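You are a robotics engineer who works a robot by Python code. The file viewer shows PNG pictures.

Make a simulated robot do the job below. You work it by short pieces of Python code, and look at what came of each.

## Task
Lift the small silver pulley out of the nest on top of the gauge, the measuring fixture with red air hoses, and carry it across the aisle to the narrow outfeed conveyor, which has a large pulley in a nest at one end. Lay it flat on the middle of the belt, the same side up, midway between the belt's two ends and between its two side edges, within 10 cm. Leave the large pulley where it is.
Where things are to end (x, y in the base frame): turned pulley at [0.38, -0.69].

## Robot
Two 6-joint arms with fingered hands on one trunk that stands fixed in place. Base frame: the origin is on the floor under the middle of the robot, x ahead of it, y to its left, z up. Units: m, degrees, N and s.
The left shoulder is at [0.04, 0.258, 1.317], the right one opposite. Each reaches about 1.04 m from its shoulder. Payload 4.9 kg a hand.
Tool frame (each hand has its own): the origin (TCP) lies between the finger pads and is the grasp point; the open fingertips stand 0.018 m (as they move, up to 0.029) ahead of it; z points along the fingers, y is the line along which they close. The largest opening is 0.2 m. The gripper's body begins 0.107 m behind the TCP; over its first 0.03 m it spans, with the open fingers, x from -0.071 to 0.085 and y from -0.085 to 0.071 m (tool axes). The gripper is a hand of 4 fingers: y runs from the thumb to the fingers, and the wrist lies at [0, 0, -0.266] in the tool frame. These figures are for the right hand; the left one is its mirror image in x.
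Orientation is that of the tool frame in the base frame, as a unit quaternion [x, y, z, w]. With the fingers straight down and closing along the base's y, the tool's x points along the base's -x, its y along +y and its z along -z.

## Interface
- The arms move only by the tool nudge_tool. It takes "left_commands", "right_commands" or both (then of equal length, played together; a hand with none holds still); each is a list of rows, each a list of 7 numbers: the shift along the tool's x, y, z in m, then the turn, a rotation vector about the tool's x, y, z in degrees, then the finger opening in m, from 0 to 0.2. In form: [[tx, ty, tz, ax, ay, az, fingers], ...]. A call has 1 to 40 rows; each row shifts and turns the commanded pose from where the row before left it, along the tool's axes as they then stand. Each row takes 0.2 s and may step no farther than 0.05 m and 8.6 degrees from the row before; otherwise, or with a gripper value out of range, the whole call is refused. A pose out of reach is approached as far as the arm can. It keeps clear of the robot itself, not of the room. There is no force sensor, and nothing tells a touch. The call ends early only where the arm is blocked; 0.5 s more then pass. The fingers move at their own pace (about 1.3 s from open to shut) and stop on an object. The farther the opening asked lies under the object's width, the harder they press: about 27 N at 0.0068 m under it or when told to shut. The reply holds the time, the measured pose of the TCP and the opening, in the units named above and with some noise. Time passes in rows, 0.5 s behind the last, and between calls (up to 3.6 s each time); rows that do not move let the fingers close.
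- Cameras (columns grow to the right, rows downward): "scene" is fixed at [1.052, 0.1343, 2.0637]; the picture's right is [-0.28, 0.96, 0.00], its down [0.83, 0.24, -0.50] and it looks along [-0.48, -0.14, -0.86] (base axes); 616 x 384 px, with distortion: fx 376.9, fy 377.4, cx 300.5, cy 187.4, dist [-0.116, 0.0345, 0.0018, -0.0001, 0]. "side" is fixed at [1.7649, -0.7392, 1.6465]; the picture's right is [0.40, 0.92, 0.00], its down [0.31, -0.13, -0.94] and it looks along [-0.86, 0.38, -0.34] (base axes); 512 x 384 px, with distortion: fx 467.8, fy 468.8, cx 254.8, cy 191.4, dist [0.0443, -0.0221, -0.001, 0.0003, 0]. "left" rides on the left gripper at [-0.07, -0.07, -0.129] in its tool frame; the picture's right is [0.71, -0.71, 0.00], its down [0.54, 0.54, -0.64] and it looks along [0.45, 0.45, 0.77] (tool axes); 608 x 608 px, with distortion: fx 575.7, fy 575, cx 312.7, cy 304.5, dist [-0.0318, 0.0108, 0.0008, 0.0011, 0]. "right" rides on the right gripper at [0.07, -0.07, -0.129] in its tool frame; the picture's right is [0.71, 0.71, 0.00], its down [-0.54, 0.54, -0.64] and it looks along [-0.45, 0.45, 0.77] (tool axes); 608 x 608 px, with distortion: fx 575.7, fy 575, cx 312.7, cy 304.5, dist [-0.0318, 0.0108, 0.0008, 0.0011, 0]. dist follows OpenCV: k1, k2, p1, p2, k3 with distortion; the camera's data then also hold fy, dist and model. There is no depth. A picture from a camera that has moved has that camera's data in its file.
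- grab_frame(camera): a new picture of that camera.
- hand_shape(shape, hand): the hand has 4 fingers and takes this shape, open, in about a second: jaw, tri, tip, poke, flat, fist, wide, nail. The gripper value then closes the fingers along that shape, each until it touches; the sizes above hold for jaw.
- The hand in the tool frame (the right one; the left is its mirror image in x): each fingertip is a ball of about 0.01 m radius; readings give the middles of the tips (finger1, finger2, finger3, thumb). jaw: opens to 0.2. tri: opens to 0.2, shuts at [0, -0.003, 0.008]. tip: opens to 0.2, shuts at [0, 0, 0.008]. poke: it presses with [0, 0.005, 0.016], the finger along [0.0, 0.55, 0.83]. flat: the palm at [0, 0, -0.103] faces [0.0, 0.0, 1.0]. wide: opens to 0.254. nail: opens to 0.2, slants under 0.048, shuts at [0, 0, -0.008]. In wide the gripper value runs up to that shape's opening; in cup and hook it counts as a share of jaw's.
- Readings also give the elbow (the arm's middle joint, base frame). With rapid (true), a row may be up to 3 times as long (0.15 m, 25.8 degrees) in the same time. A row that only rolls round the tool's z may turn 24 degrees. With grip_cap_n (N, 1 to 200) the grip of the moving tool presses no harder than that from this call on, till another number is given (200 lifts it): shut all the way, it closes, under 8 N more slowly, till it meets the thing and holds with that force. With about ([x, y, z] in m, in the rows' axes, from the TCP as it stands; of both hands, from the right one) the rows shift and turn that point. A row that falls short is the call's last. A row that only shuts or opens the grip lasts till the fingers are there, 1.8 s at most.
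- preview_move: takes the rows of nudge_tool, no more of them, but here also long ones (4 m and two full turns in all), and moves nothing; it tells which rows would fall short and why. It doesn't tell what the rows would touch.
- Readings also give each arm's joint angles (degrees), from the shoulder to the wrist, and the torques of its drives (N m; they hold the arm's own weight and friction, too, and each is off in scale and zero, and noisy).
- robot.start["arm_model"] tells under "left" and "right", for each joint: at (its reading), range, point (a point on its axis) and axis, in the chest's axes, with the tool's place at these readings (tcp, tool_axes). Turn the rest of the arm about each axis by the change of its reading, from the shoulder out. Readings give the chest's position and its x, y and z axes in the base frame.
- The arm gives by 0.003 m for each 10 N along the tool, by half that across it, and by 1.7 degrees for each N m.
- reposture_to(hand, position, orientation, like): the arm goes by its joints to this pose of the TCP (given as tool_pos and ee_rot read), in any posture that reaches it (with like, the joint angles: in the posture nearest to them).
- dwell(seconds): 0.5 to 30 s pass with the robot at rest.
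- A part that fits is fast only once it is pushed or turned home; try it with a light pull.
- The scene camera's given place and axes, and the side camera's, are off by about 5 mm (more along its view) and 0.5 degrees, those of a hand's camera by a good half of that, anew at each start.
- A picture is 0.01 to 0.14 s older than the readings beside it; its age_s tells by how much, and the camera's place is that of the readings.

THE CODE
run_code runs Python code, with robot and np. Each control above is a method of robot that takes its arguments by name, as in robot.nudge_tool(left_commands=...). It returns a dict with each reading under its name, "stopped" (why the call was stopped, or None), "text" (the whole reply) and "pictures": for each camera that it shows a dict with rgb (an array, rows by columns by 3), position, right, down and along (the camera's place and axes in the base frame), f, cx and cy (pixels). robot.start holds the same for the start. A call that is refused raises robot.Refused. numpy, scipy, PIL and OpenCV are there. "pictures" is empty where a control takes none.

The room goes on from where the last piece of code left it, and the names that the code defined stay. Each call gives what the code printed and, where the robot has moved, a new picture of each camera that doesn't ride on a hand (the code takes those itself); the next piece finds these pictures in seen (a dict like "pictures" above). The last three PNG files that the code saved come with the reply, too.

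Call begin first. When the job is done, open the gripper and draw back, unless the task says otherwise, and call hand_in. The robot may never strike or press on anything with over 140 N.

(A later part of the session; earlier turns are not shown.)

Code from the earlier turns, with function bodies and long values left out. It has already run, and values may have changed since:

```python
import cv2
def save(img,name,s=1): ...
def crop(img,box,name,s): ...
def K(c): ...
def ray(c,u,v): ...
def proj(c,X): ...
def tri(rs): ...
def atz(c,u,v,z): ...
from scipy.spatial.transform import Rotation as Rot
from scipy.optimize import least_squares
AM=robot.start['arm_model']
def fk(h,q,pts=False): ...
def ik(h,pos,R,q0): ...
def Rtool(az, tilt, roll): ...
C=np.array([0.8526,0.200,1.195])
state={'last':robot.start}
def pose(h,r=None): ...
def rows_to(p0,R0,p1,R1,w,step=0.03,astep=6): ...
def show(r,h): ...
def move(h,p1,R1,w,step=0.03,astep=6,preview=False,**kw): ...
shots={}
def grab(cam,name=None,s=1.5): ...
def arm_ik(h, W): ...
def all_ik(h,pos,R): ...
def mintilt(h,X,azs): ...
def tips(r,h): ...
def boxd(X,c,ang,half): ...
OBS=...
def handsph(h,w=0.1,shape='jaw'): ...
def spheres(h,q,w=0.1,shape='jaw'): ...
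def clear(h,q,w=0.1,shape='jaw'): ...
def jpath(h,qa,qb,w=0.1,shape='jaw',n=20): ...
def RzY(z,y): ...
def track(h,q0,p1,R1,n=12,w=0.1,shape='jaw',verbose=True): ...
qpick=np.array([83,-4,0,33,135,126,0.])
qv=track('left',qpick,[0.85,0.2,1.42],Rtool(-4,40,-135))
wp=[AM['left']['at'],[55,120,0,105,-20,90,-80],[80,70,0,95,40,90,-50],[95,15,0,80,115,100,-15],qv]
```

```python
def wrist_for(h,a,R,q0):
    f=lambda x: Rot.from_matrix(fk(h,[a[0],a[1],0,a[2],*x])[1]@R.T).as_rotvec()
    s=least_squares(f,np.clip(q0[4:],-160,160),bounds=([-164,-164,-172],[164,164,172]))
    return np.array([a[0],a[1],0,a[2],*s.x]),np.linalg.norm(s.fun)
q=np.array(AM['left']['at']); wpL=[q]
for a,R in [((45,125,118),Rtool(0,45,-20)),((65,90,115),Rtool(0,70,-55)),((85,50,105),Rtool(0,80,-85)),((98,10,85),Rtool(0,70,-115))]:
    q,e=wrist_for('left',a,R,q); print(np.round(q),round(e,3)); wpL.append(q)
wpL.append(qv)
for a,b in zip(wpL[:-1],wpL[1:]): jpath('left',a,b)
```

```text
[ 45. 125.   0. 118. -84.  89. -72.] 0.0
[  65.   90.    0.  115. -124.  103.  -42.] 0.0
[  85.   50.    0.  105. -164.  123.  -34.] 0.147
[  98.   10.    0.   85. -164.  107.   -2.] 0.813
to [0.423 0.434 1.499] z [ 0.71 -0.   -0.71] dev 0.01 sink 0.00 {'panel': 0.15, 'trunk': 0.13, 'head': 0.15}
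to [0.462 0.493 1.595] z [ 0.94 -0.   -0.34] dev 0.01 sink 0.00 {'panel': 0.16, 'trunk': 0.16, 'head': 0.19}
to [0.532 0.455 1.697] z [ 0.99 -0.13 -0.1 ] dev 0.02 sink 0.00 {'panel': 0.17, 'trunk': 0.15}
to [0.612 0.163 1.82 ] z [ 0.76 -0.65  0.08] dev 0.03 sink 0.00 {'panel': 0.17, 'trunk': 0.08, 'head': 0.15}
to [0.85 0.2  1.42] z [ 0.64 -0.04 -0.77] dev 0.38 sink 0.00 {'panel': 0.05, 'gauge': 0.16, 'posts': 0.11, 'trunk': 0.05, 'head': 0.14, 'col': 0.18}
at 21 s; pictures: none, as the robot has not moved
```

```python
qpick=ik('left',C,Rtool(-4,15,135),[83,-4,0,33,44,-126,0])[0]
qv=track('left',qpick,[0.85,0.2,1.42],Rtool(-4,40,135))
wpL=[AM['left']['at'],[42,125,0,115,-50,55,-90],[58,92,0,110,0,0,-70],[82,48,0,102,50,-45,-45],[98,8,0,82,50,-90,-15],qv]
for a,b in zip(wpL[:-1],wpL[1:]): jpath('left',a,b)
print([np.round(fk('left',q,True)[2][3],2) for q in wpL])
```

```text
track end [  86.   -4.    0.   56.   46. -129.    1.] err 0.0000 maxstep 4 {'panel': 0.12, 'table': 0.13, 'gauge': -0.03, 'posts': -0.01, 'trunk': 0.05, 'head': 0.14}
to [0.471 0.335 1.592] z [ 0.82 -0.44 -0.37] dev 0.04 sink 0.00 {'panel': 0.13, 'trunk': 0.13, 'head': 0.15}
to [0.389 0.435 1.886] z [ 0.51 -0.34  0.79] dev 0.06 sink 0.00 {'panel': 0.15, 'trunk': 0.16, 'head': 0.19}
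to [0.477 0.491 1.921] z [ 0.62 -0.02  0.79] dev 0.08 sink 0.00 {'trunk': 0.15}
to [0.681 0.255 1.867] z [ 0.93 -0.25  0.26] dev 0.05 sink 0.00 {'panel': 0.16, 'trunk': 0.08, 'head': 0.14}
to [0.85 0.2  1.42] z [ 0.64 -0.04 -0.77] dev 0.05 sink 0.00 {'panel': 0.13, 'gauge': 0.16, 'posts': 0.11, 'trunk': 0.05, 'head': 0.14, 'col': 0.18}
[array([-0.06,  0.47,  1.61]), array([-0.08,  0.56,  1.5 ]), array([0.05, 0.63, 1.35]), array([0.29, 0.54, 1.31]), array([0.4 , 0.31, 1.4 ]), array([0.41, 0.23, 1.33])]
at 21 s; pictures: none, as the robot has not moved
```

```python
def grip(h,w,n=1,**kw):
    r=robot.nudge_tool(**{h+'_commands':[[0,0,0,0,0,0,w]]*n},**kw); state['last']=r; tips(r,h); return r
def repost(h,q):
    p,R=fk(h,q)
    U,_,Vt=np.linalg.svd(R); R=U@Vt
    r=robot.reposture_to(hand=h,position=[float(x) for x in p],orientation=[float(x) for x in Rot.from_matrix(R).as_quat()],like=[float(x) for x in q])
    state['last']=r; show(r,h); return r
wpL[2]=[58,92,0,110,0,-15,-70]
grip('left',0.13)
for q in wpL[1:3]:
    r=repost('left',q)
    if r['stopped'] or np.abs(np.array(r['left_joint angles'])-np.array(q)).max()>20: print(r['text']); break
```

```text
left jaw 0.1295 [[-0.0747, 0.0004, 0.0073], [0.0002, 0.0739, 0.0074], [0.0749, -0.001, 0.0076], [-0.0002, -0.0753, 0.0078]]
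Traceback (most recent call last):
  File "code13", line 12, in <module>
    r=repost('left',q)
  File "code13", line 7, in repost
    r=robot.reposture_to(hand=h,position=[float(x) for x in p],orientation=[float(x) for x in Rot.from_matrix(R).as_quat()],like=[float(x) for x in q])
Refused: it found no way there; nothing moved
at 23 s; pictures: scene, side
```

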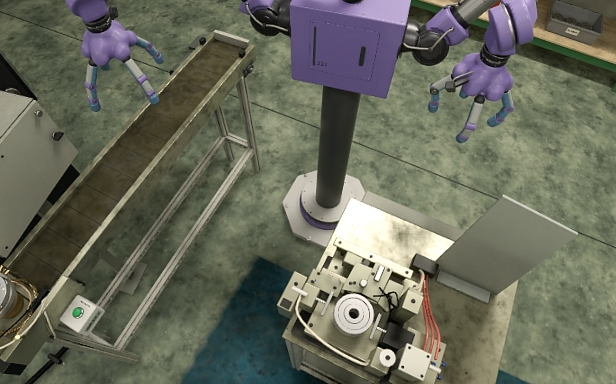

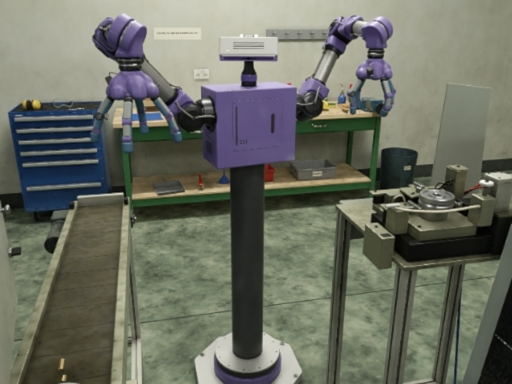

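```python
def fkn(h,q):
    p,R=fk(h,q); U,_,Vt=np.linalg.svd(R); return p,U@Vt
def jrows(h,qs,w,step=0.03,astep=6):
    p0,R0=pose(h); rows=[]
    for qa,qb in zip(qs[:-1],qs[1:]):
        qa=np.array(qa,float);qb=np.array(qb,float)
        pa,Ra=fkn(h,qa);pb,Rb=fkn(h,qb)
        n=int(max(np.abs(qb-qa).max()/5,1.3*np.linalg.norm(pb-pa)/step,1.3*np.degrees(Rot.from_matrix(Ra.T@Rb).magnitude())/astep))+1
        for s in np.linspace(0,1,n+1)[1:]:
            p,R=fkn(h,qa+(qb-qa)*s); rows+=rows_to(p0,R0,p,R,w,0.045,8); p0,R0=p,R
    return rows
rows=jrows('left',wpL[0:2],0.13); print(len(rows))
print(robot.preview_move(left_commands=rows)['text'])
rows=jrows('left',wpL[0:3],0.13); print(len(rows))
print(robot.preview_move(left_commands=rows[:40])['text'])
```

```text
15
every row is in reach
left fingertips at the last pose, as now bent (base frame): [[0.513, 0.343, 1.653], [0.501, 0.396, 1.563], [0.442, 0.318, 1.524], [0.454, 0.264, 1.614]]
37
every row is in reach
left fingertips at the last pose, as now bent (base frame): [[0.411, 0.565, 1.908], [0.456, 0.478, 1.869], [0.378, 0.418, 1.907], [0.333, 0.505, 1.948]]
at 23 s; pictures: scene, side
```

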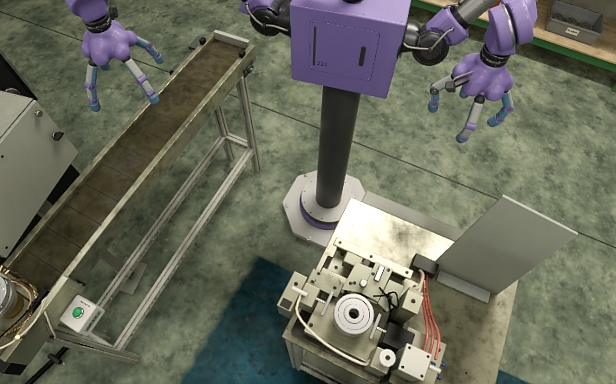

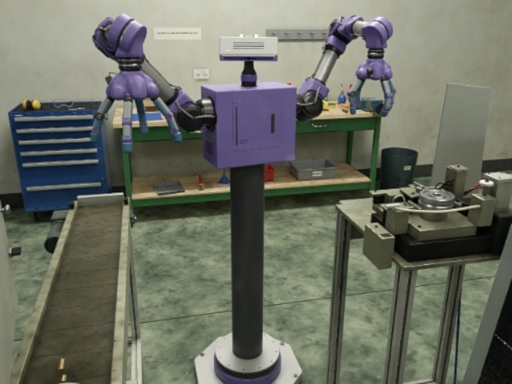

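```python
def run(h,rows,**kw):
    for i in range(0,len(rows),40):
        r=robot.nudge_tool(**{h+'_commands':rows[i:i+40]},**kw); state['last']=r
        if r['stopped']: print(r['text']); break
    show(r,h); return r
def qnow(h): return np.array(state['last'][h+'_joint angles'])
r=run('left',jrows('left',wpL[0:2],0.13))
print(fk('left',qnow('left'))[0])
```

```text
left t 26.1 stopped None pos [0.4709 0.335  1.5898] z [ 0.8205 -0.4344 -0.3716] y [ 0.3136  0.8855 -0.3428] w 0.1296 q [42.0, 125.2, 0.0, 115.1, -49.8, 55.0, -89.8] tq [5.0, 13.89, -0.14, -9.35, 0.2, -1.74, -0.05]
[0.4702 0.3336 1.5911]
at 26 s; pictures: scene, side
```

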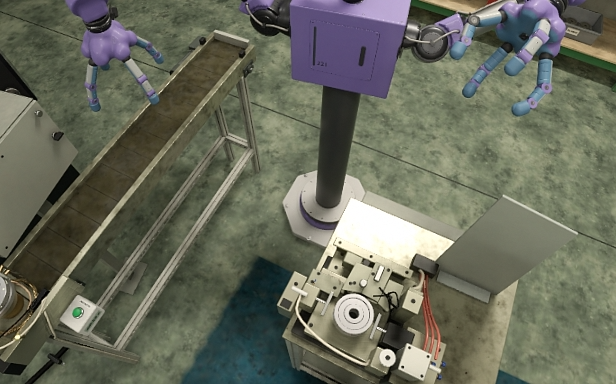

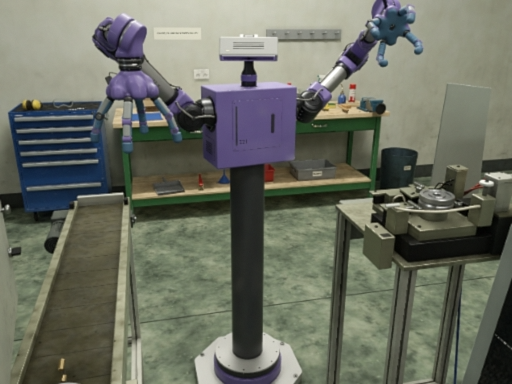

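```python
for q in wpL[2:4]:
    try:
        r=repost('left',q)
    except robot.Refused as e:
        print('refused',q,e); break
    if r['stopped'] or np.abs(np.array(r['left_joint angles'])-np.array(q)).max()>20: print(r['text']); break
```

```text
refused [58, 92, 0, 110, 0, -15, -70] it found no way there; nothing moved
at 26 s; pictures: scene, side
```

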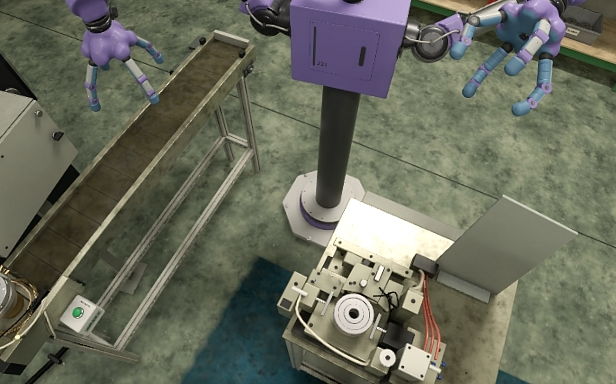

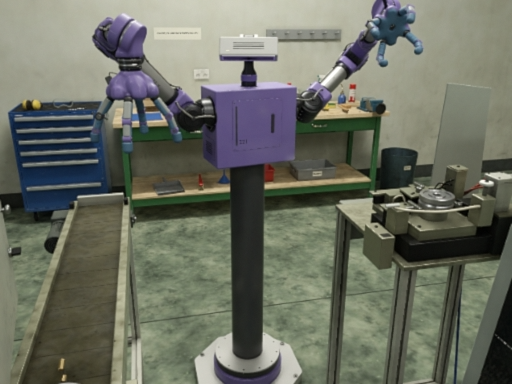

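```python
qa=qnow('left'); qb=np.array([55,102,0,110,-50,50,-70.])
jpath('left',qa,qb)
r=run('left',jrows('left',[qa,qb],0.13))
p,R=pose('left'); sols=all_ik('left',p,R); print([np.round(q) for q in sols])
for q in sols: jpath('left',qnow('left'),q)
```

```text
to [0.432 0.344 1.715] z [ 0.75 -0.66  0.09] dev 0.00 sink 0.00 {'panel': 0.15, 'trunk': 0.16, 'head': 0.19}
left t 28.3 stopped None pos [0.4302 0.3431 1.7174] z [ 0.7436 -0.6621  0.0932] y [ 0.5201  0.4851 -0.703 ] w 0.1296 q [54.6, 103.1, 0.0, 110.0, -48.1, 49.3, -71.1] tq [6.52, 13.74, -0.69, -5.34, 0.32, -1.77, 0.0]
[array([ 71.,  77.,   0., 110., -86.,  72., -59.]), array([ 55., 103.,   0., 110., -48.,  49., -71.]), array([ 55., 103.,   0., 110., 157., -49., 135.]), array([ 71.,  77.,   0., 110., 134., -72., 161.])]
to [0.43  0.343 1.717] z [ 0.74 -0.66  0.09] dev 0.01 sink 0.01 {'trunk': 0.18}
to [0.43  0.343 1.717] z [ 0.74 -0.66  0.09] dev 0.00 sink 0.00 {'trunk': 0.18}
to [0.43  0.343 1.717] z [ 0.74 -0.66  0.09] dev 0.19 sink 0.00 {'trunk': 0.18}
to [0.43  0.343 1.717] z [ 0.74 -0.66  0.09] dev 0.23 sink 0.00 {'trunk': 0.18}
at 28 s; pictures: scene, side
```

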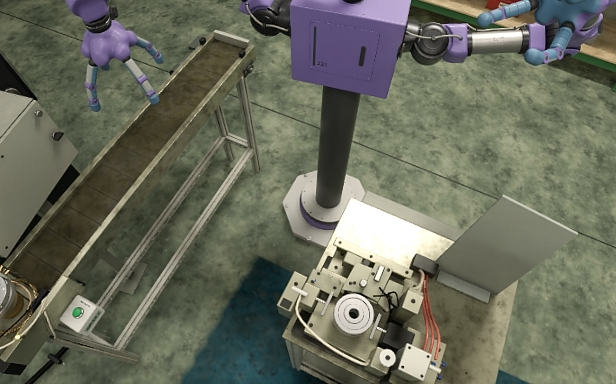

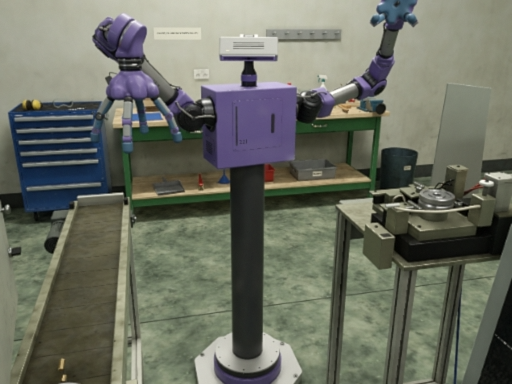

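```python
l=state['last']
try:
    r=robot.reposture_to(hand='left',position=l['left_tool_pos'],orientation=l['left_ee_rot'],like=[float(x) for x in sols[0]])
    state['last']=r; show(r,'left'); print(r['text'])
except robot.Refused as e: print('refused',e)
```

```text
left t 28.7 stopped None pos [0.4305 0.343  1.7173] z [ 0.7436 -0.6621  0.0932] y [ 0.5201  0.4851 -0.703 ] w 0.1296 q [54.5, 103.1, 0.0, 110.0, -48.1, 49.2, -71.2] tq [6.56, 14.38, -0.68, -5.79, 0.41, -1.61, -0.08]
time_s: 28.7
left_tool_pos: [0.4305, 0.343, 1.7173]
left_ee_rot: [-0.019, 0.673, -0.507, 0.538]
left_width: 0.1296
left_shape: jaw
left_fingertips: [[-0.0747, 0.0004, 0.0073], [0.0002, 0.0739, 0.0074], [0.0749, -0.001, 0.0076], [-0.0002, -0.0753, 0.0078]]
left_joint angles: [54.5, 103.1, 0.0, 110.0, -48.1, 49.2, -71.2]
left_joint torques: [6.56, 14.38, -0.68, -5.79, 0.41, -1.61, -0.08]
left_elbow: [-0.0104, 0.6237, 1.3906]
right_tool_pos: [0.4633, -0.5272, 1.351]
right_ee_rot: [0.187, 0.982, 0.0, 0.0]
right_width: 0.1989
right_shape: jaw
right_fingertips: [[0.11, -0.0002, 0.008], [-0.0002, 0.1101, 0.008], [-0.109, 0.0007, 0.0083], [0.0003, -0.1094, 0.0085]]
right_joint angles: [1.7, 136.8, 0.0, 91.9, -78.7, 110.0, 77.4]
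right_joint torques: [14.43, 13.49, 1.29, -11.95, -0.3, 0.09, 0.02]
right_elbow: [0.0669, -0.5154, 1.5895]
chest position: [-0.0005, 0.0004, 1.3164]
chest axes: [[1.0, 0.0, 0.0], [0.0, 1.0, 0.0], [0.0, 0.0, 1.0]]
at 29 s; pictures: scene, side
```

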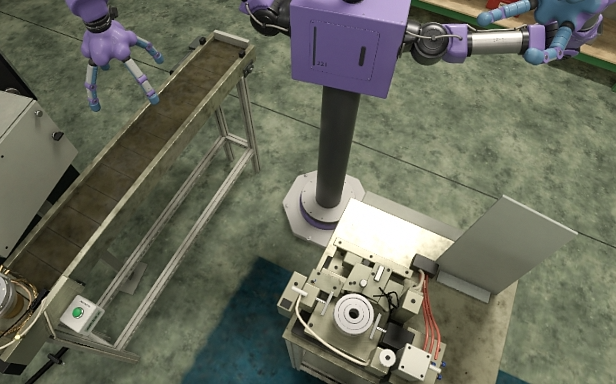

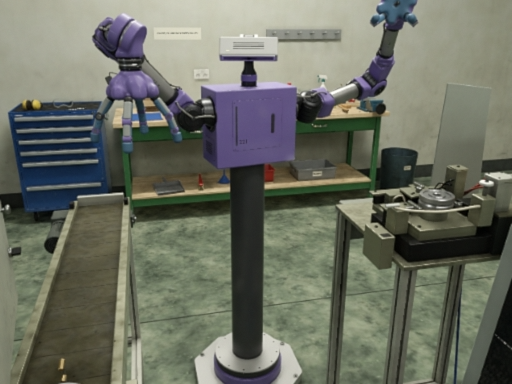

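```python
cands=[[82,48,0,102,50,-45,-45],[98,8,0,82,50,-90,-15],[85,48,0,102,-110,80,-50]]
for q in cands:
    jpath('left',qnow('left'),q)
    try:
        r=repost('left',q); break
    except robot.Refused as e: print('refused',q,e)
```

```text
to [0.477 0.491 1.921] z [ 0.62 -0.02  0.79] dev 0.13 sink 0.00 {'trunk': 0.15}
left t 35.0 stopped None pos [0.478  0.4921 1.9207] z [ 0.6175 -0.0285  0.7861] y [-0.2969 -0.9339  0.1993] w 0.1296 q [28.7, 131.8, 0.0, 102.0, 134.5, 37.0, -93.2] tq [7.84, 18.72, -0.05, -9.04, -0.34, 1.03, -0.15]
at 35 s; pictures: scene, side
```

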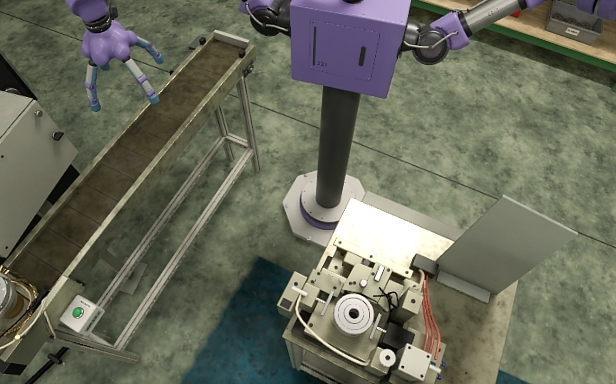

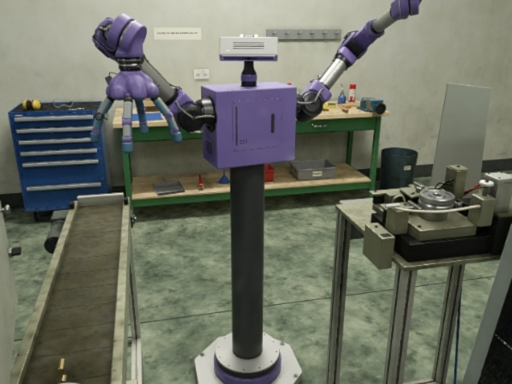

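```python
p,R=fkn('left',[98,8,0,82,50,-90,-15]); sols=all_ik('left',p,R); print([np.round(q) for q in sols])
for q in sols: jpath('left',qnow('left'),q)
rows=rows_to(*pose('left'),p,R,0.13)
print(robot.preview_move(left_commands=rows)['text'])
try:
    r=repost('left',[98,8,0,82,50,-90,-15])
except robot.Refused as e: print('refused',e)
```

```text
[array([ 98.,   8.,   0.,  82.,  50., -90., -15.])]
to [0.681 0.255 1.867] z [ 0.93 -0.25  0.26] dev 0.17 sink 0.06 {'panel': 0.15, 'trunk': 0.08, 'head': 0.14}
left hand would fall short: row 4, 5, 6, 7, 8, 9, 10, 11 (row 4: joint 2 at its end (1 is at the shoulder); short by 0.024 m and 4.0 degrees; another posture of the arm reaches the last pose)
left fingertips at the last pose, as now bent (base frame): [[0.687, 0.195, 1.823], [0.663, 0.211, 1.924], [0.691, 0.312, 1.917], [0.716, 0.297, 1.815]]
refused it found no way there; nothing moved
at 35 s; pictures: scene, side
```

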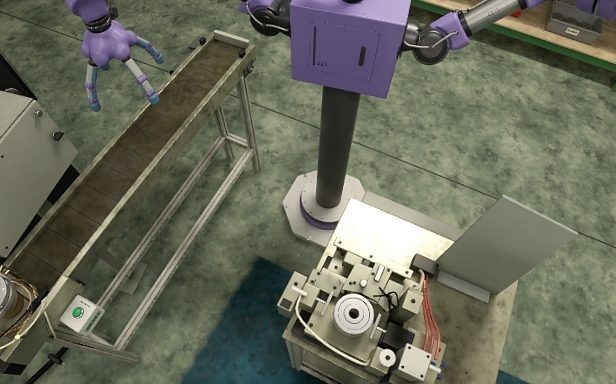

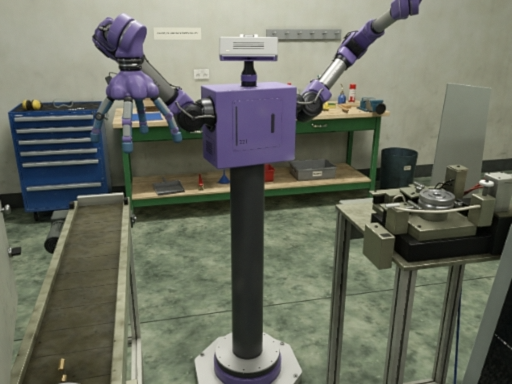

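```python
def jrel(h,qb,w,step=0.03,astep=6,dq=5):
    # rows that follow a joint-linear path from the present readings, as relative steps of the model
    qa=qnow(h);qb=np.array(qb,float)
    pa,Ra=fkn(h,qa);pb,Rb=fkn(h,qb)
    n=int(max(np.abs(qb-qa).max()/dq,1.3*np.linalg.norm(pb-pa)/step,1.3*np.degrees(Rot.from_matrix(Ra.T@Rb).magnitude())/astep))+1
    rows=[];p0,R0=pa,Ra
    for s in np.linspace(0,1,n+1)[1:]:
        p,R=fkn(h,qa+(qb-qa)*s); rows+=rows_to(p0,R0,p,R,w,0.045,8); p0,R0=p,R
    return rows
qb=[45,115,0,105,110,-35,-70]
jpath('left',qnow('left'),qb)
r=run('left',jrel('left',qb,0.13,dq=7))
```

```text
to [0.512 0.511 1.751] z [ 0.98 -0.08  0.16] dev 0.04 sink 0.00 {'trunk': 0.15, 'head': 0.18}
left t 37.6 stopped None pos [0.5115 0.511  1.7507] z [ 0.9825 -0.078   0.1691] y [-0.0512 -0.9862 -0.1573] w 0.1296 q [45.2, 114.7, 0.0, 105.1, 109.6, -34.9, -69.8] tq [5.27, 17.32, 0.02, -6.45, -0.56, 1.68, -0.13]
at 38 s; pictures: scene, side
```

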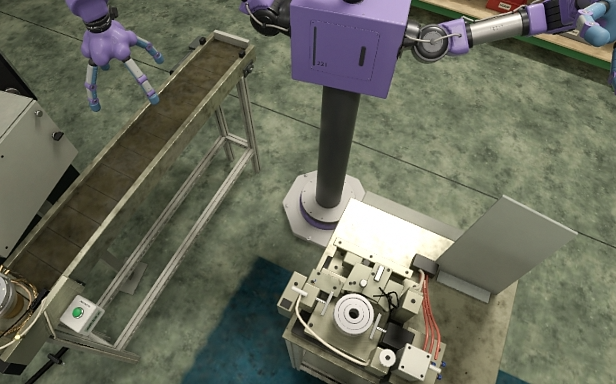

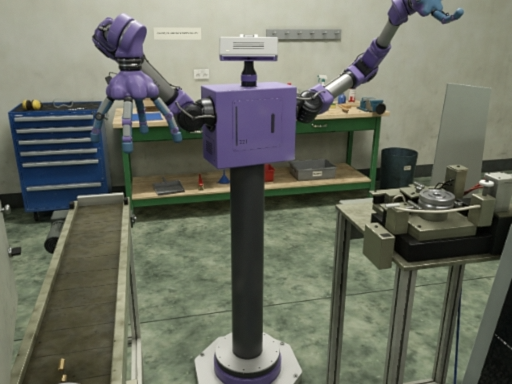

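```python
qb=[62,90,0,105,95,-45,-60]
jpath('left',qnow('left'),qb)
r=run('left',jrel('left',qb,0.13))
for i in range(2):
    if abs(qnow('left')[1]-90)>2:
        q=qnow('left'); q[1]=90
        r=run('left',jrel('left',q,0.13))
```

```text
to [0.482 0.525 1.797] z [ 0.91 -0.13  0.39] dev 0.01 sink 0.00 {'trunk': 0.17}
left t 39.2 stopped None pos [0.4817 0.5249 1.7957] z [ 0.9162 -0.1308  0.3788] y [-0.1433 -0.9897  0.0049] w 0.1296 q [57.8, 96.3, 0.0, 105.0, 97.4, -39.1, -60.7] tq [9.36, 16.12, -0.23, -2.59, -0.63, 1.61, -0.13]
left t 40.0 stopped None pos [0.5074 0.5101 1.7827] z [ 0.8965 -0.188   0.4011] y [-0.2327 -0.9704  0.0653] w 0.1296 q [58.1, 89.2, 0.0, 105.0, 96.1, -39.0, -60.1] tq [12.23, 14.79, -0.46, -1.68, -0.52, 1.44, -0.08]
at 40 s; pictures: scene, side
```

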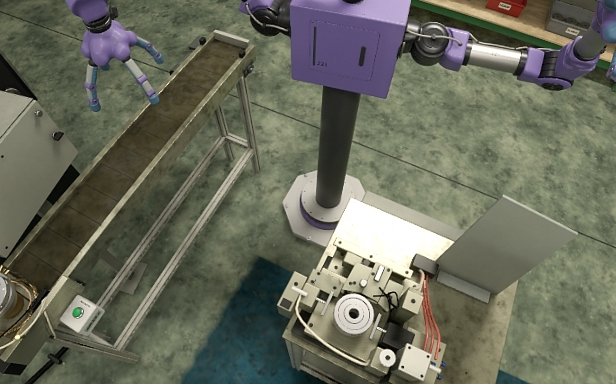

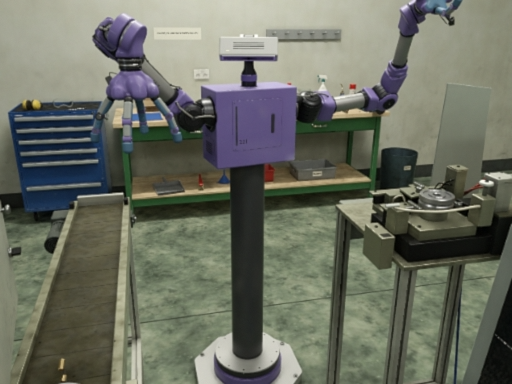

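```python
q=qnow('left'); q[1]=72; q[0]+=3
jpath('left',qnow('left'),q)
r=run('left',jrel('left',q,0.13))
```

```text
to [0.541 0.455 1.774] z [ 0.8  -0.34  0.49] dev 0.00 sink 0.00 {'trunk': 0.18}
left t 41.3 stopped None pos [0.5404 0.4553 1.7726] z [ 0.8083 -0.3425  0.479 ] y [-0.4757 -0.8592  0.1883] w 0.1296 q [61.3, 72.1, 0.0, 104.8, 96.9, -39.7, -60.3] tq [17.21, 12.31, -0.15, -0.22, -0.16, 1.56, -0.2]
at 41 s; pictures: scene, side
```

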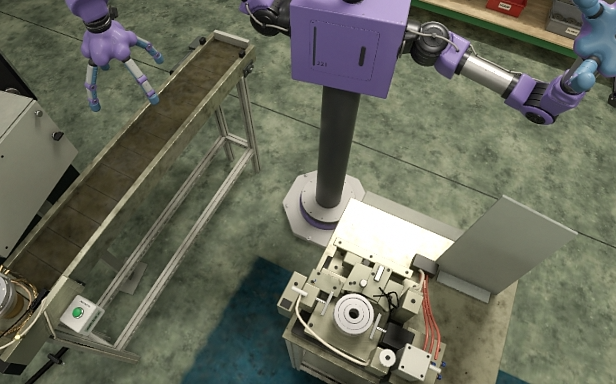

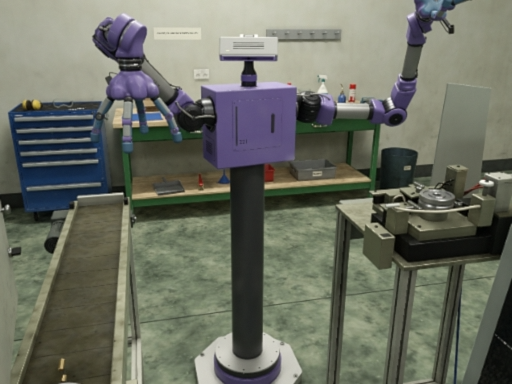

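```python
w1=[85,40,0,100,70,-60,-40]; w2=[98,5,0,82,50,-90,-15]
jpath('left',qnow('left'),w1); jpath('left',w1,w2); jpath('left',w2,qv)
r=run('left',jrel('left',w1,0.13))
r=run('left',jrel('left',w2,0.13))
if np.abs(qnow('left')-w2).max()<8:
    r=run('left',jrel('left',qv,0.13))
    c=grab('left','L1')
```

```text
to [0.527 0.405 1.892] z [ 0.73 -0.26  0.63] dev 0.01 sink 0.00 {'trunk': 0.14}
to [0.68  0.217 1.867] z [ 0.92 -0.3   0.25] dev 0.03 sink 0.00 {'panel': 0.16, 'trunk': 0.07, 'head': 0.14}
to [0.85 0.2  1.42] z [ 0.64 -0.04 -0.77] dev 0.05 sink 0.00 {'panel': 0.13, 'gauge': 0.16, 'posts': 0.11, 'trunk': 0.05, 'head': 0.14, 'col': 0.18}
left t 43.1 stopped None pos [0.5278 0.4045 1.8887] z [ 0.7249 -0.2639  0.6363] y [-0.5617 -0.7612  0.3241] w 0.1296 q [84.4, 40.4, 0.0, 100.4, 70.2, -59.4, -40.1] tq [25.4, 2.08, -0.28, 1.29, -0.35, 1.38, -0.15]
left t 45.7 stopped None pos [0.6808 0.2188 1.8691] z [ 0.9184 -0.2997  0.2583] y [-0.3887 -0.5618  0.7303] w 0.1296 q [98.5, 4.8, 0.0, 81.4, 49.3, -89.6, -15.3] tq [33.25, -0.1, -0.14, 3.47, 0.11, 1.53, -0.15]
left t 50.3 stopped None pos [0.8471 0.199  1.4181] z [ 0.6415 -0.0551 -0.7651] y [ 0.484  -0.7448  0.4594] w 0.1296 q [85.6, -4.3, 0.0, 57.8, 46.9, -129.9, 1.8] tq [42.57, -0.11, -0.29, 9.86, 0.07, 0.75, 0.01]
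at 50 s; pictures: scene, side, L1.png
```

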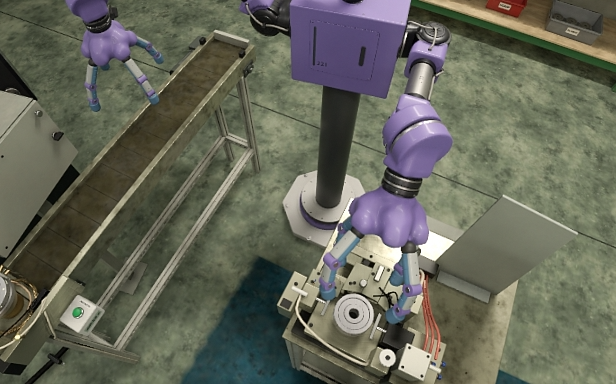

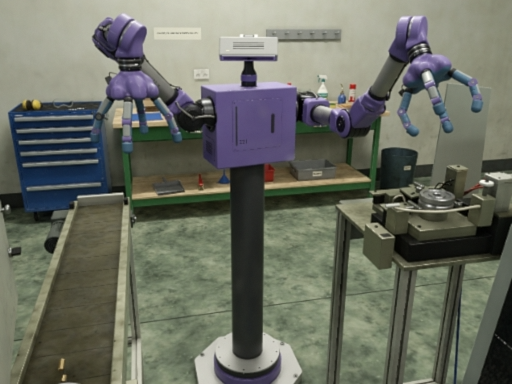

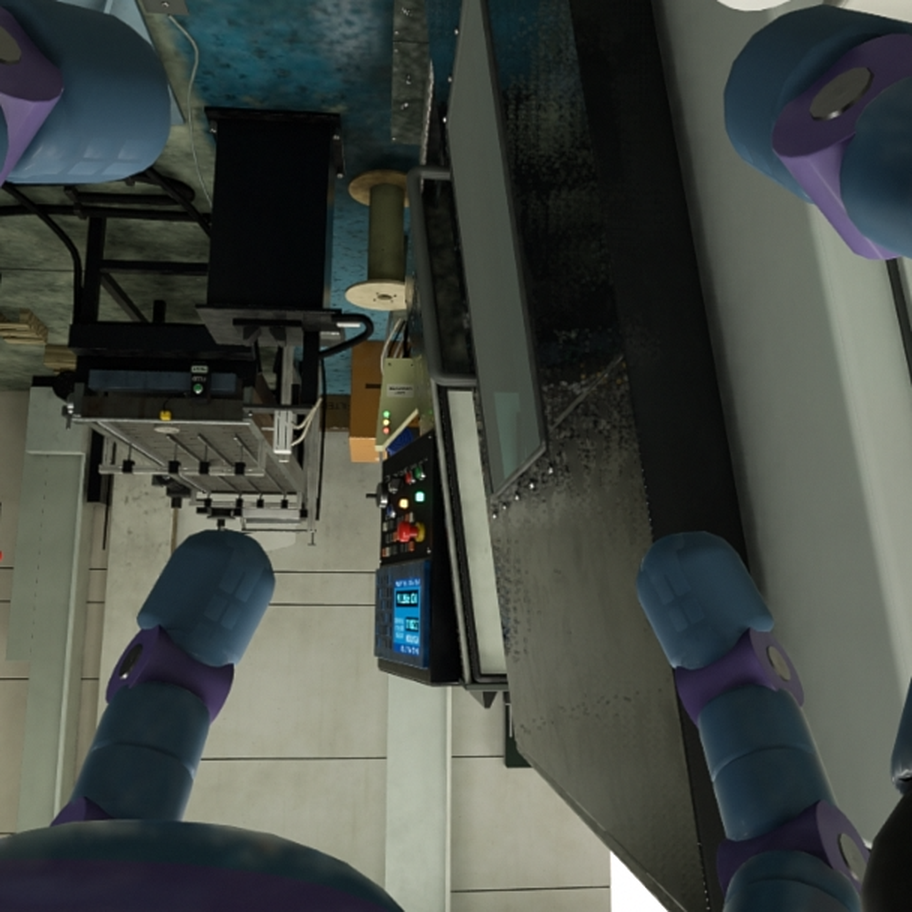

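```python
r=move('left',[0.85,0.2,1.40],Rtool(-4,38,45),0.16,astep=8)
r=move('left',[0.85,0.2,1.40],Rtool(-4,38,-28),0.16,astep=8)
c=grab('left','L2')
print(proj(c,[0.8526,0.2,1.209])*1.5)
```

```text
left t 53.3 stopped None pos [0.8523 0.2004 1.4006] z [ 0.6127 -0.0406 -0.7893] y [0.6027 0.67   0.4334] w 0.159 q [85.6, -4.4, 0.0, 55.4, 46.1, -129.7, 92.1] tq [43.17, 0.07, -0.45, 10.67, -0.17, 0.88, -0.06]
left t 55.7 stopped None pos [0.8486 0.1979 1.4003] z [ 0.6116 -0.0401 -0.7902] y [-0.305   0.9096 -0.2822] w 0.159 q [85.4, -4.5, 0.0, 56.0, 46.5, -130.3, 164.8] tq [43.13, 0.57, -0.26, 10.57, -0.03, 0.85, 0.02]
[[549.9418 405.2493]]
at 56 s; pictures: scene, side, L2.png
```

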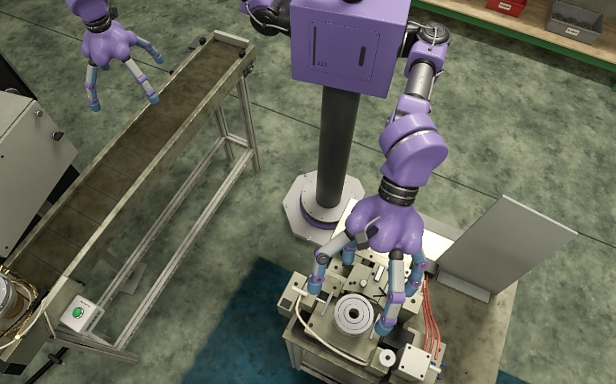

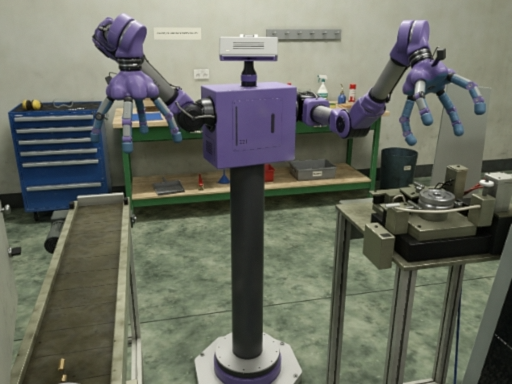

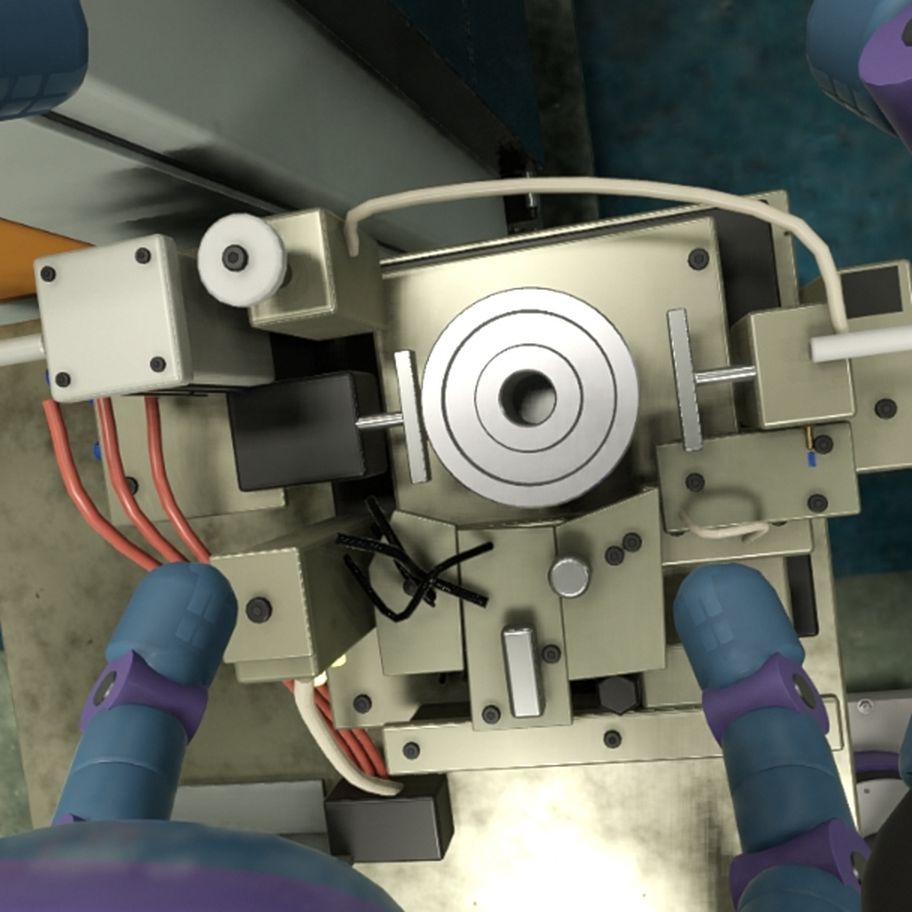

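```python
def goL(p,R,w=0.16,h='left',shape='jaw',**kw):
    q=track(h,qnow(h),p,R,w=w,shape=shape)
    return move(h,p,R,w,**kw)
r=goL([0.86,0.12,1.36],Rtool(-10,33,0)); c=grab('left','L3')
r=goL([0.86,0.13,1.34],Rtool(0,28,45)); c=grab('left','L4')
r=goL([0.85,0.16,1.30],Rtool(0,23,80)); c=grab('left','L5')
```

```text
track end [  88.  -10.    0.   45.   44. -125.  133.] err 0.0000 maxstep 3 {'panel': 0.14, 'gauge': 0.08, 'posts': 0.08, 'trunk': 0.04, 'head': 0.13}
left t 57.4 stopped None pos [0.8609 0.1218 1.3586] z [ 0.537  -0.0918 -0.8385] y [0.1684 0.9857 0.    ] w 0.159 q [87.7, -9.6, 0.0, 45.3, 43.3, -124.4, 133.1] tq [42.95, -0.11, -0.32, 12.19, 0.12, 0.72, 0.03]
track end [  91.  -10.    0.   37.   39. -125.   97.] err 0.0000 maxstep 3 {'gauge': 0.08, 'posts': 0.07, 'trunk': 0.04, 'head': 0.13}
left t 59.2 stopped None pos [0.8608 0.1289 1.3408] z [ 0.4676 -0.0044 -0.8839] y [0.6309 0.7021 0.3303] w 0.159 q [91.3, -10.4, 0.0, 36.4, 39.0, -124.5, 96.6] tq [44.09, -0.07, -0.3, 12.36, -0.28, 0.65, 0.06]
track end [  87.   -8.    0.   39.   44. -131.   64.] err 0.0000 maxstep 3 {'gauge': 0.04, 'posts': 0.01, 'trunk': 0.04, 'head': 0.13}
left t 60.8 stopped None pos [0.8489 0.1612 1.3003] z [ 0.3976  0.0009 -0.9176] y [0.904  0.1711 0.3919] w 0.159 q [86.6, -8.2, 0.0, 40.8, 44.0, -131.4, 64.2] tq [45.26, -0.9, -0.63, 11.7, -0.27, 0.49, 0.03]
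at 61 s; pictures: scene, side, L3.png, L4.png, L5.png
```

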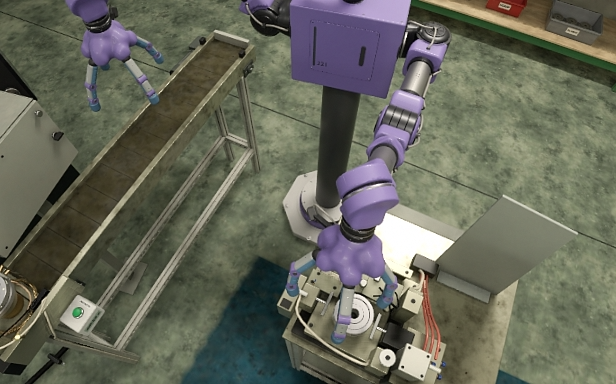

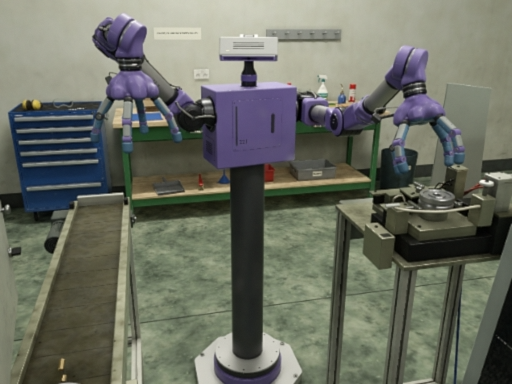

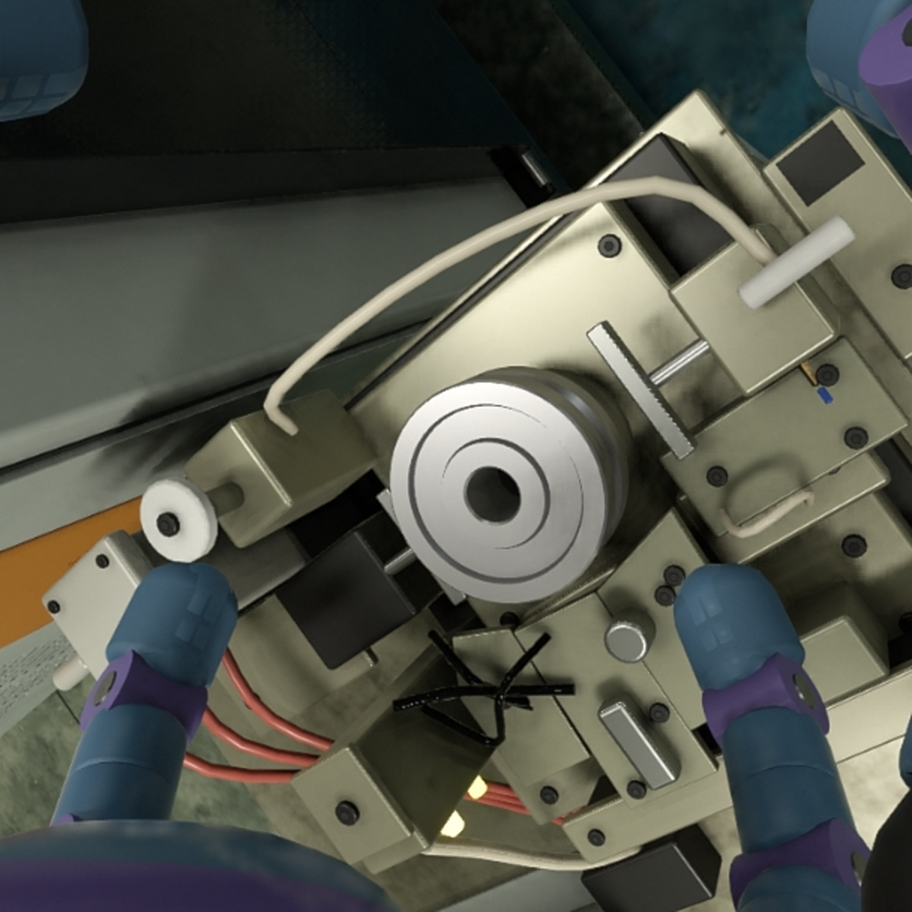

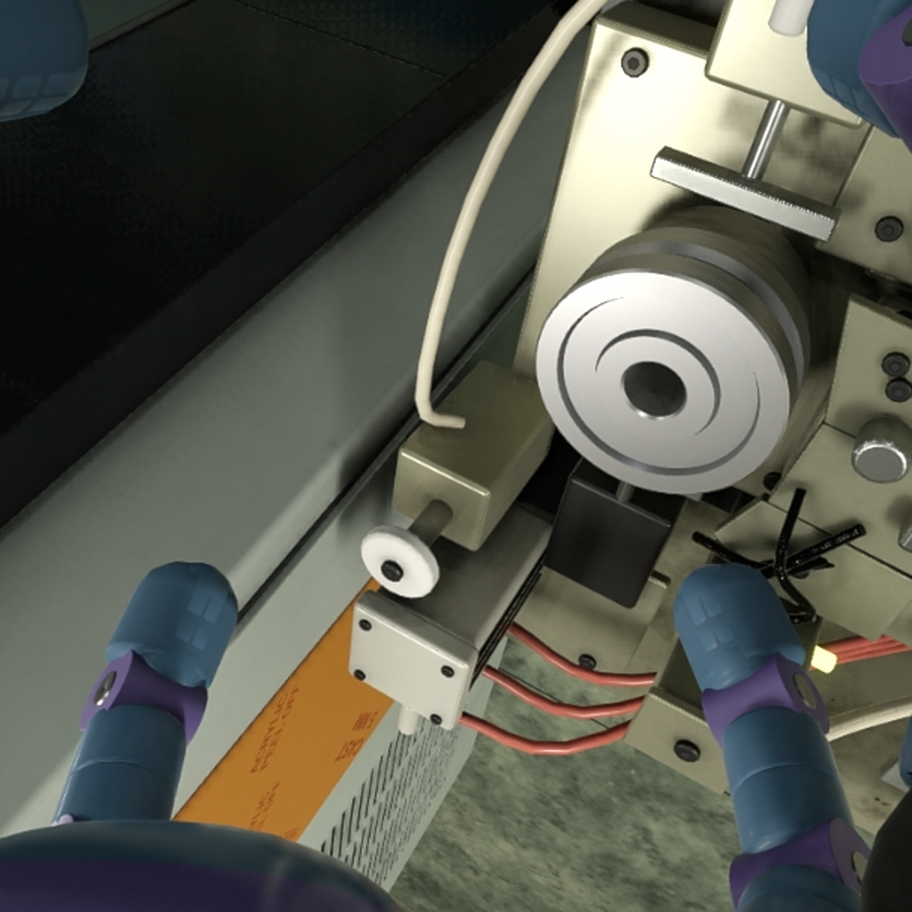

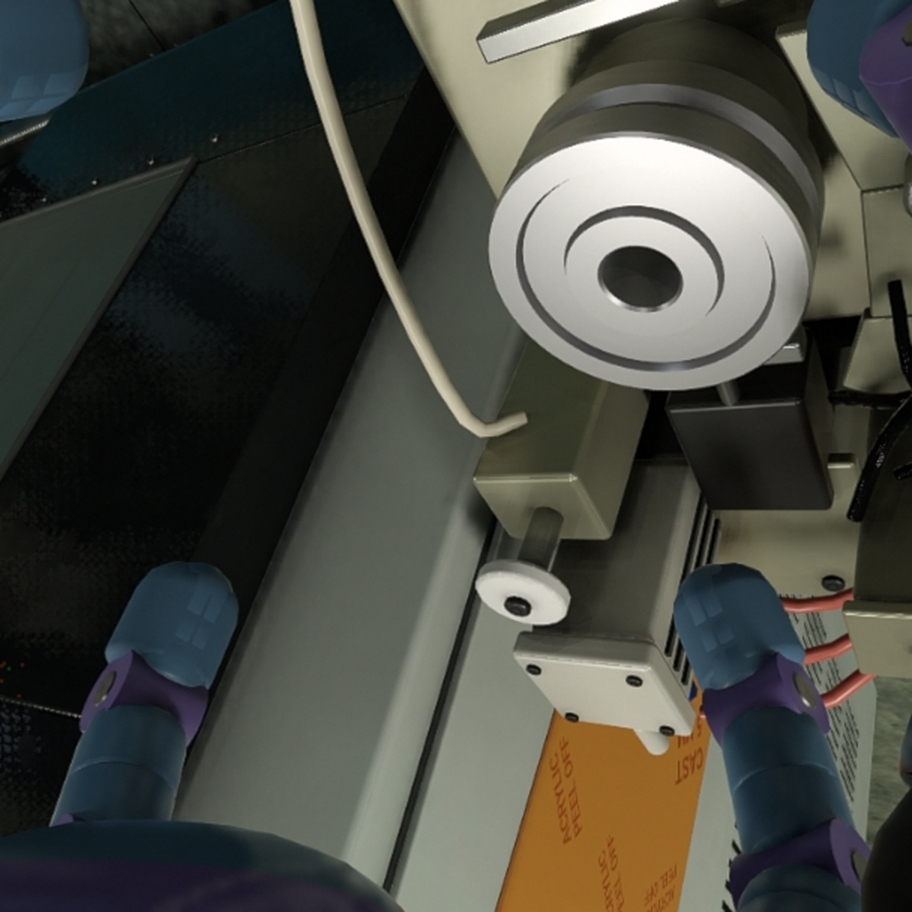

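```python
F={'bore':{'L2':(528,397),'L3':(492,493),'L4':(653,388),'L5':(640,278)},
'wdisc':{'L2':(234,257),'L3':(166,523),'L4':(391,571),'L5':(517,607)},
'pscrew':{'L2':(698,259),'L3':(609,245),'L4':(634,62)},
'post':{'L2':(258,609),'L3':(346,812),'L4':(686,751)},
'c1':{'L2':(143,255),'L3':(102,561),'L4':(364,625),'L5':(533,669)},
'c2':{'L2':(48,273),'L3':(54,606),'L4':(359,675),'L5':(572,717)},
'c3':{'L2':(63,380),'L4':(436,719),'L5':(667,731)},
'c4':{'L2':(158,364),'L4':(446,671),'L5':(634,680)},
'rprobe_far':{'L2':(677,311),'L3':(594,329),'L4':(654,168),'L5':(483,51)},
'rprobe_near':{'L2':(694,449),'L3':(684,454),'L4':(824,229)},
'rscrew':{'L2':(695,482),'L3':(716,476),'L4':(888,229)},
'vright':{'L2':(657,489),'L3':(675,508),'L4':(850,296)},
'vs1':{'L2':(632,541),'L3':(674,576),'L4':(896,364)},
'vs2':{'L2':(614,555),'L3':(665,596),'L4':(898,390)},
'knob':{'L2':(571,578),'L3':(627,643),'L4':(880,461)},
'wire1':{'L2':(370,498),'L3':(432,633),'L4':(695,537)},
'wire2':{'L2':(492,546),'L3':(548,634),'L4':(801,490)},
'vleft':{'L2':(395,510),'L3':(452,636),'L4':(715,530)},
'vmid':{'L2':(555,526),'L3':(596,594),'L4':(827,422),'L5':(862,191)},
'lprobe_near':{'L2':(419,483),'L3':(460,599)},
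'blk':{'L2':(351,372),'L3':(354,531),'L4':(571,478),'L5':(667,407)}}
def cal(c,x):
    B=np.stack([c['right'],c['down'],c['along']],1); B2=B@Rot.from_rotvec(x[:3]).as_matrix()
    d=dict(c); d['right'],d['down'],d['along']=B2.T; d['position']=c['position']+B@x[3:6]; return d
px=lambda uv,s=1.5:(np.array(uv)+.5)/s-.5
names=list(F)
X0=np.array([tri([ray(shots[k],*px(uv)) for k,uv in F[n].items()])[0] for n in names])
def res(z):
    x=z[:6];X=z[6:].reshape(-1,3);o=[]
    cs={k:cal(shots[k],x) for k in ['L2','L3','L4','L5']}
    for n,Xi in zip(names,X):
        for k,uv in F[n].items(): o+=list(proj(cs[k],Xi)[0]-px(uv))
    return np.r_[o,x[:3]/np.radians(0.3),x[3:]/0.003]
s=least_squares(res,np.r_[np.zeros(6),X0.ravel()],loss='soft_l1')
calL=s.x[:6]; print(np.degrees(calL[:3]),calL[3:],np.sqrt(np.mean(s.fun**2)))
XF=dict(zip(names,s.x[6:].reshape(-1,3)))
for n,a in zip(names,X0):
    d=XF[n]-XF['bore']; print(n,a,XF[n],'r %.3f az %.0f dz %.3f'%(np.hypot(*d[:2]),np.degrees(np.arctan2(d[1],d[0])),d[2]))
def circ(c0,r,a=(0,0,1),n=90):
    a=np.array(a,float);a/=np.linalg.norm(a);u=np.cross(a,[1,0.1,0.2]);u/=np.linalg.norm(u);v=np.cross(a,u)
    t=np.linspace(0,2*np.pi,n)[:,None]; return np.array(c0)+r*(np.cos(t)*u+np.sin(t)*v)
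def overlay(c,curves,name,box=None,s=3):
    img=c['rgb']; box=box or (0,0,img.shape[1],img.shape[0]); x0,y0,x1,y1=box
    im=cv2.resize(img[y0:y1,x0:x1],None,fx=s,fy=s,interpolation=cv2.INTER_CUBIC)
    cols=[(255,0,0),(0,255,0),(0,120,255),(255,255,0),(255,0,255),(0,255,255)]
    for i,X in enumerate(curves):
        for u,v in proj(c,X): cv2.circle(im,(int(round((u-x0+.5)*s-.5)),int(round((v-y0+.5)*s-.5))),1,cols[i%6],-1)
    save(im,name)
B0=XF['bore']
overlay(cal(shots['L5'],calL),[circ(B0,0.045),circ(B0-[0,0,0.01],0.045),circ(B0-[0,0,0.02],0.045),circ(B0-[0,0,0.03],0.045),circ(B0,0.011)],'a.png',(300,0,590,290),4)
overlay(cal(shots['L2'],calL),[circ(B0,0.045),circ(B0,0.011)],'b.png',(240,150,470,380),4)
```

```text
[ 0.3123 -0.362   1.3298] [0.0025 0.0004 0.0039] 0.8448660563051817
bore [0.8595 0.2076 1.2022] [0.8596 0.2078 1.2021] r 0.000 az 0 dz 0.000
wdisc [0.9408 0.29   1.2578] [0.9423 0.2874 1.2563] r 0.115 az 44 dz 0.054
pscrew [0.8997 0.1188 1.1359] [0.8973 0.1187 1.1366] r 0.097 az -67 dz -0.066
post [0.8119 0.3228 1.2601] [0.8157 0.321  1.2607] r 0.121 az 111 dz 0.059
c1 [0.9509 0.3203 1.2665] [0.953  0.3174 1.2648] r 0.144 az 50 dz 0.063
c2 [0.958  0.3603 1.2663] [0.9611 0.3569 1.2648] r 0.180 az 56 dz 0.063
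c3 [0.9183 0.3679 1.2661] [0.9209 0.3643 1.266 ] r 0.168 az 69 dz 0.064
c4 [0.9117 0.3283 1.2656] [0.9134 0.3254 1.2652] r 0.129 az 65 dz 0.063
rprobe_far [0.8756 0.1378 1.1796] [0.874  0.1387 1.1787] r 0.071 az -78 dz -0.023
rprobe_near [0.8177 0.1492 1.1784] [0.8173 0.1504 1.1791] r 0.071 az -126 dz -0.023
rscrew [0.8011 0.1525 1.1595] [0.8008 0.1541 1.1609] r 0.080 az -138 dz -0.041
vright [0.805  0.1691 1.1774] [0.8054 0.1703 1.179 ] r 0.066 az -145 dz -0.023
vs1 [0.7863 0.1863 1.1837] [0.787  0.1877 1.1848] r 0.075 az -165 dz -0.017
vs2 [0.7828 0.1954 1.1839] [0.7839 0.1966 1.1853] r 0.076 az -172 dz -0.017
knob [0.7811 0.2144 1.1989] [0.7828 0.2152 1.2003] r 0.077 az 174 dz -0.002
wire1 [0.8377 0.2951 1.1765] [0.8402 0.2939 1.1778] r 0.088 az 103 dz -0.024
wire2 [0.8023 0.2448 1.1871] [0.8043 0.2447 1.1887] r 0.067 az 146 dz -0.013
vleft [0.8298 0.2843 1.1808] [0.8322 0.2832 1.1821] r 0.080 az 110 dz -0.020
vmid [0.8017 0.2161 1.1822] [0.8024 0.2173 1.1832] r 0.058 az 171 dz -0.019
lprobe_near [0.8382 0.2701 1.1785] [0.8407 0.2695 1.1779] r 0.065 az 107 dz -0.024
blk [0.8969 0.2862 1.1744] [0.8983 0.2853 1.1739] r 0.087 az 63 dz -0.028
at 61 s; pictures: a.png, b.png
```

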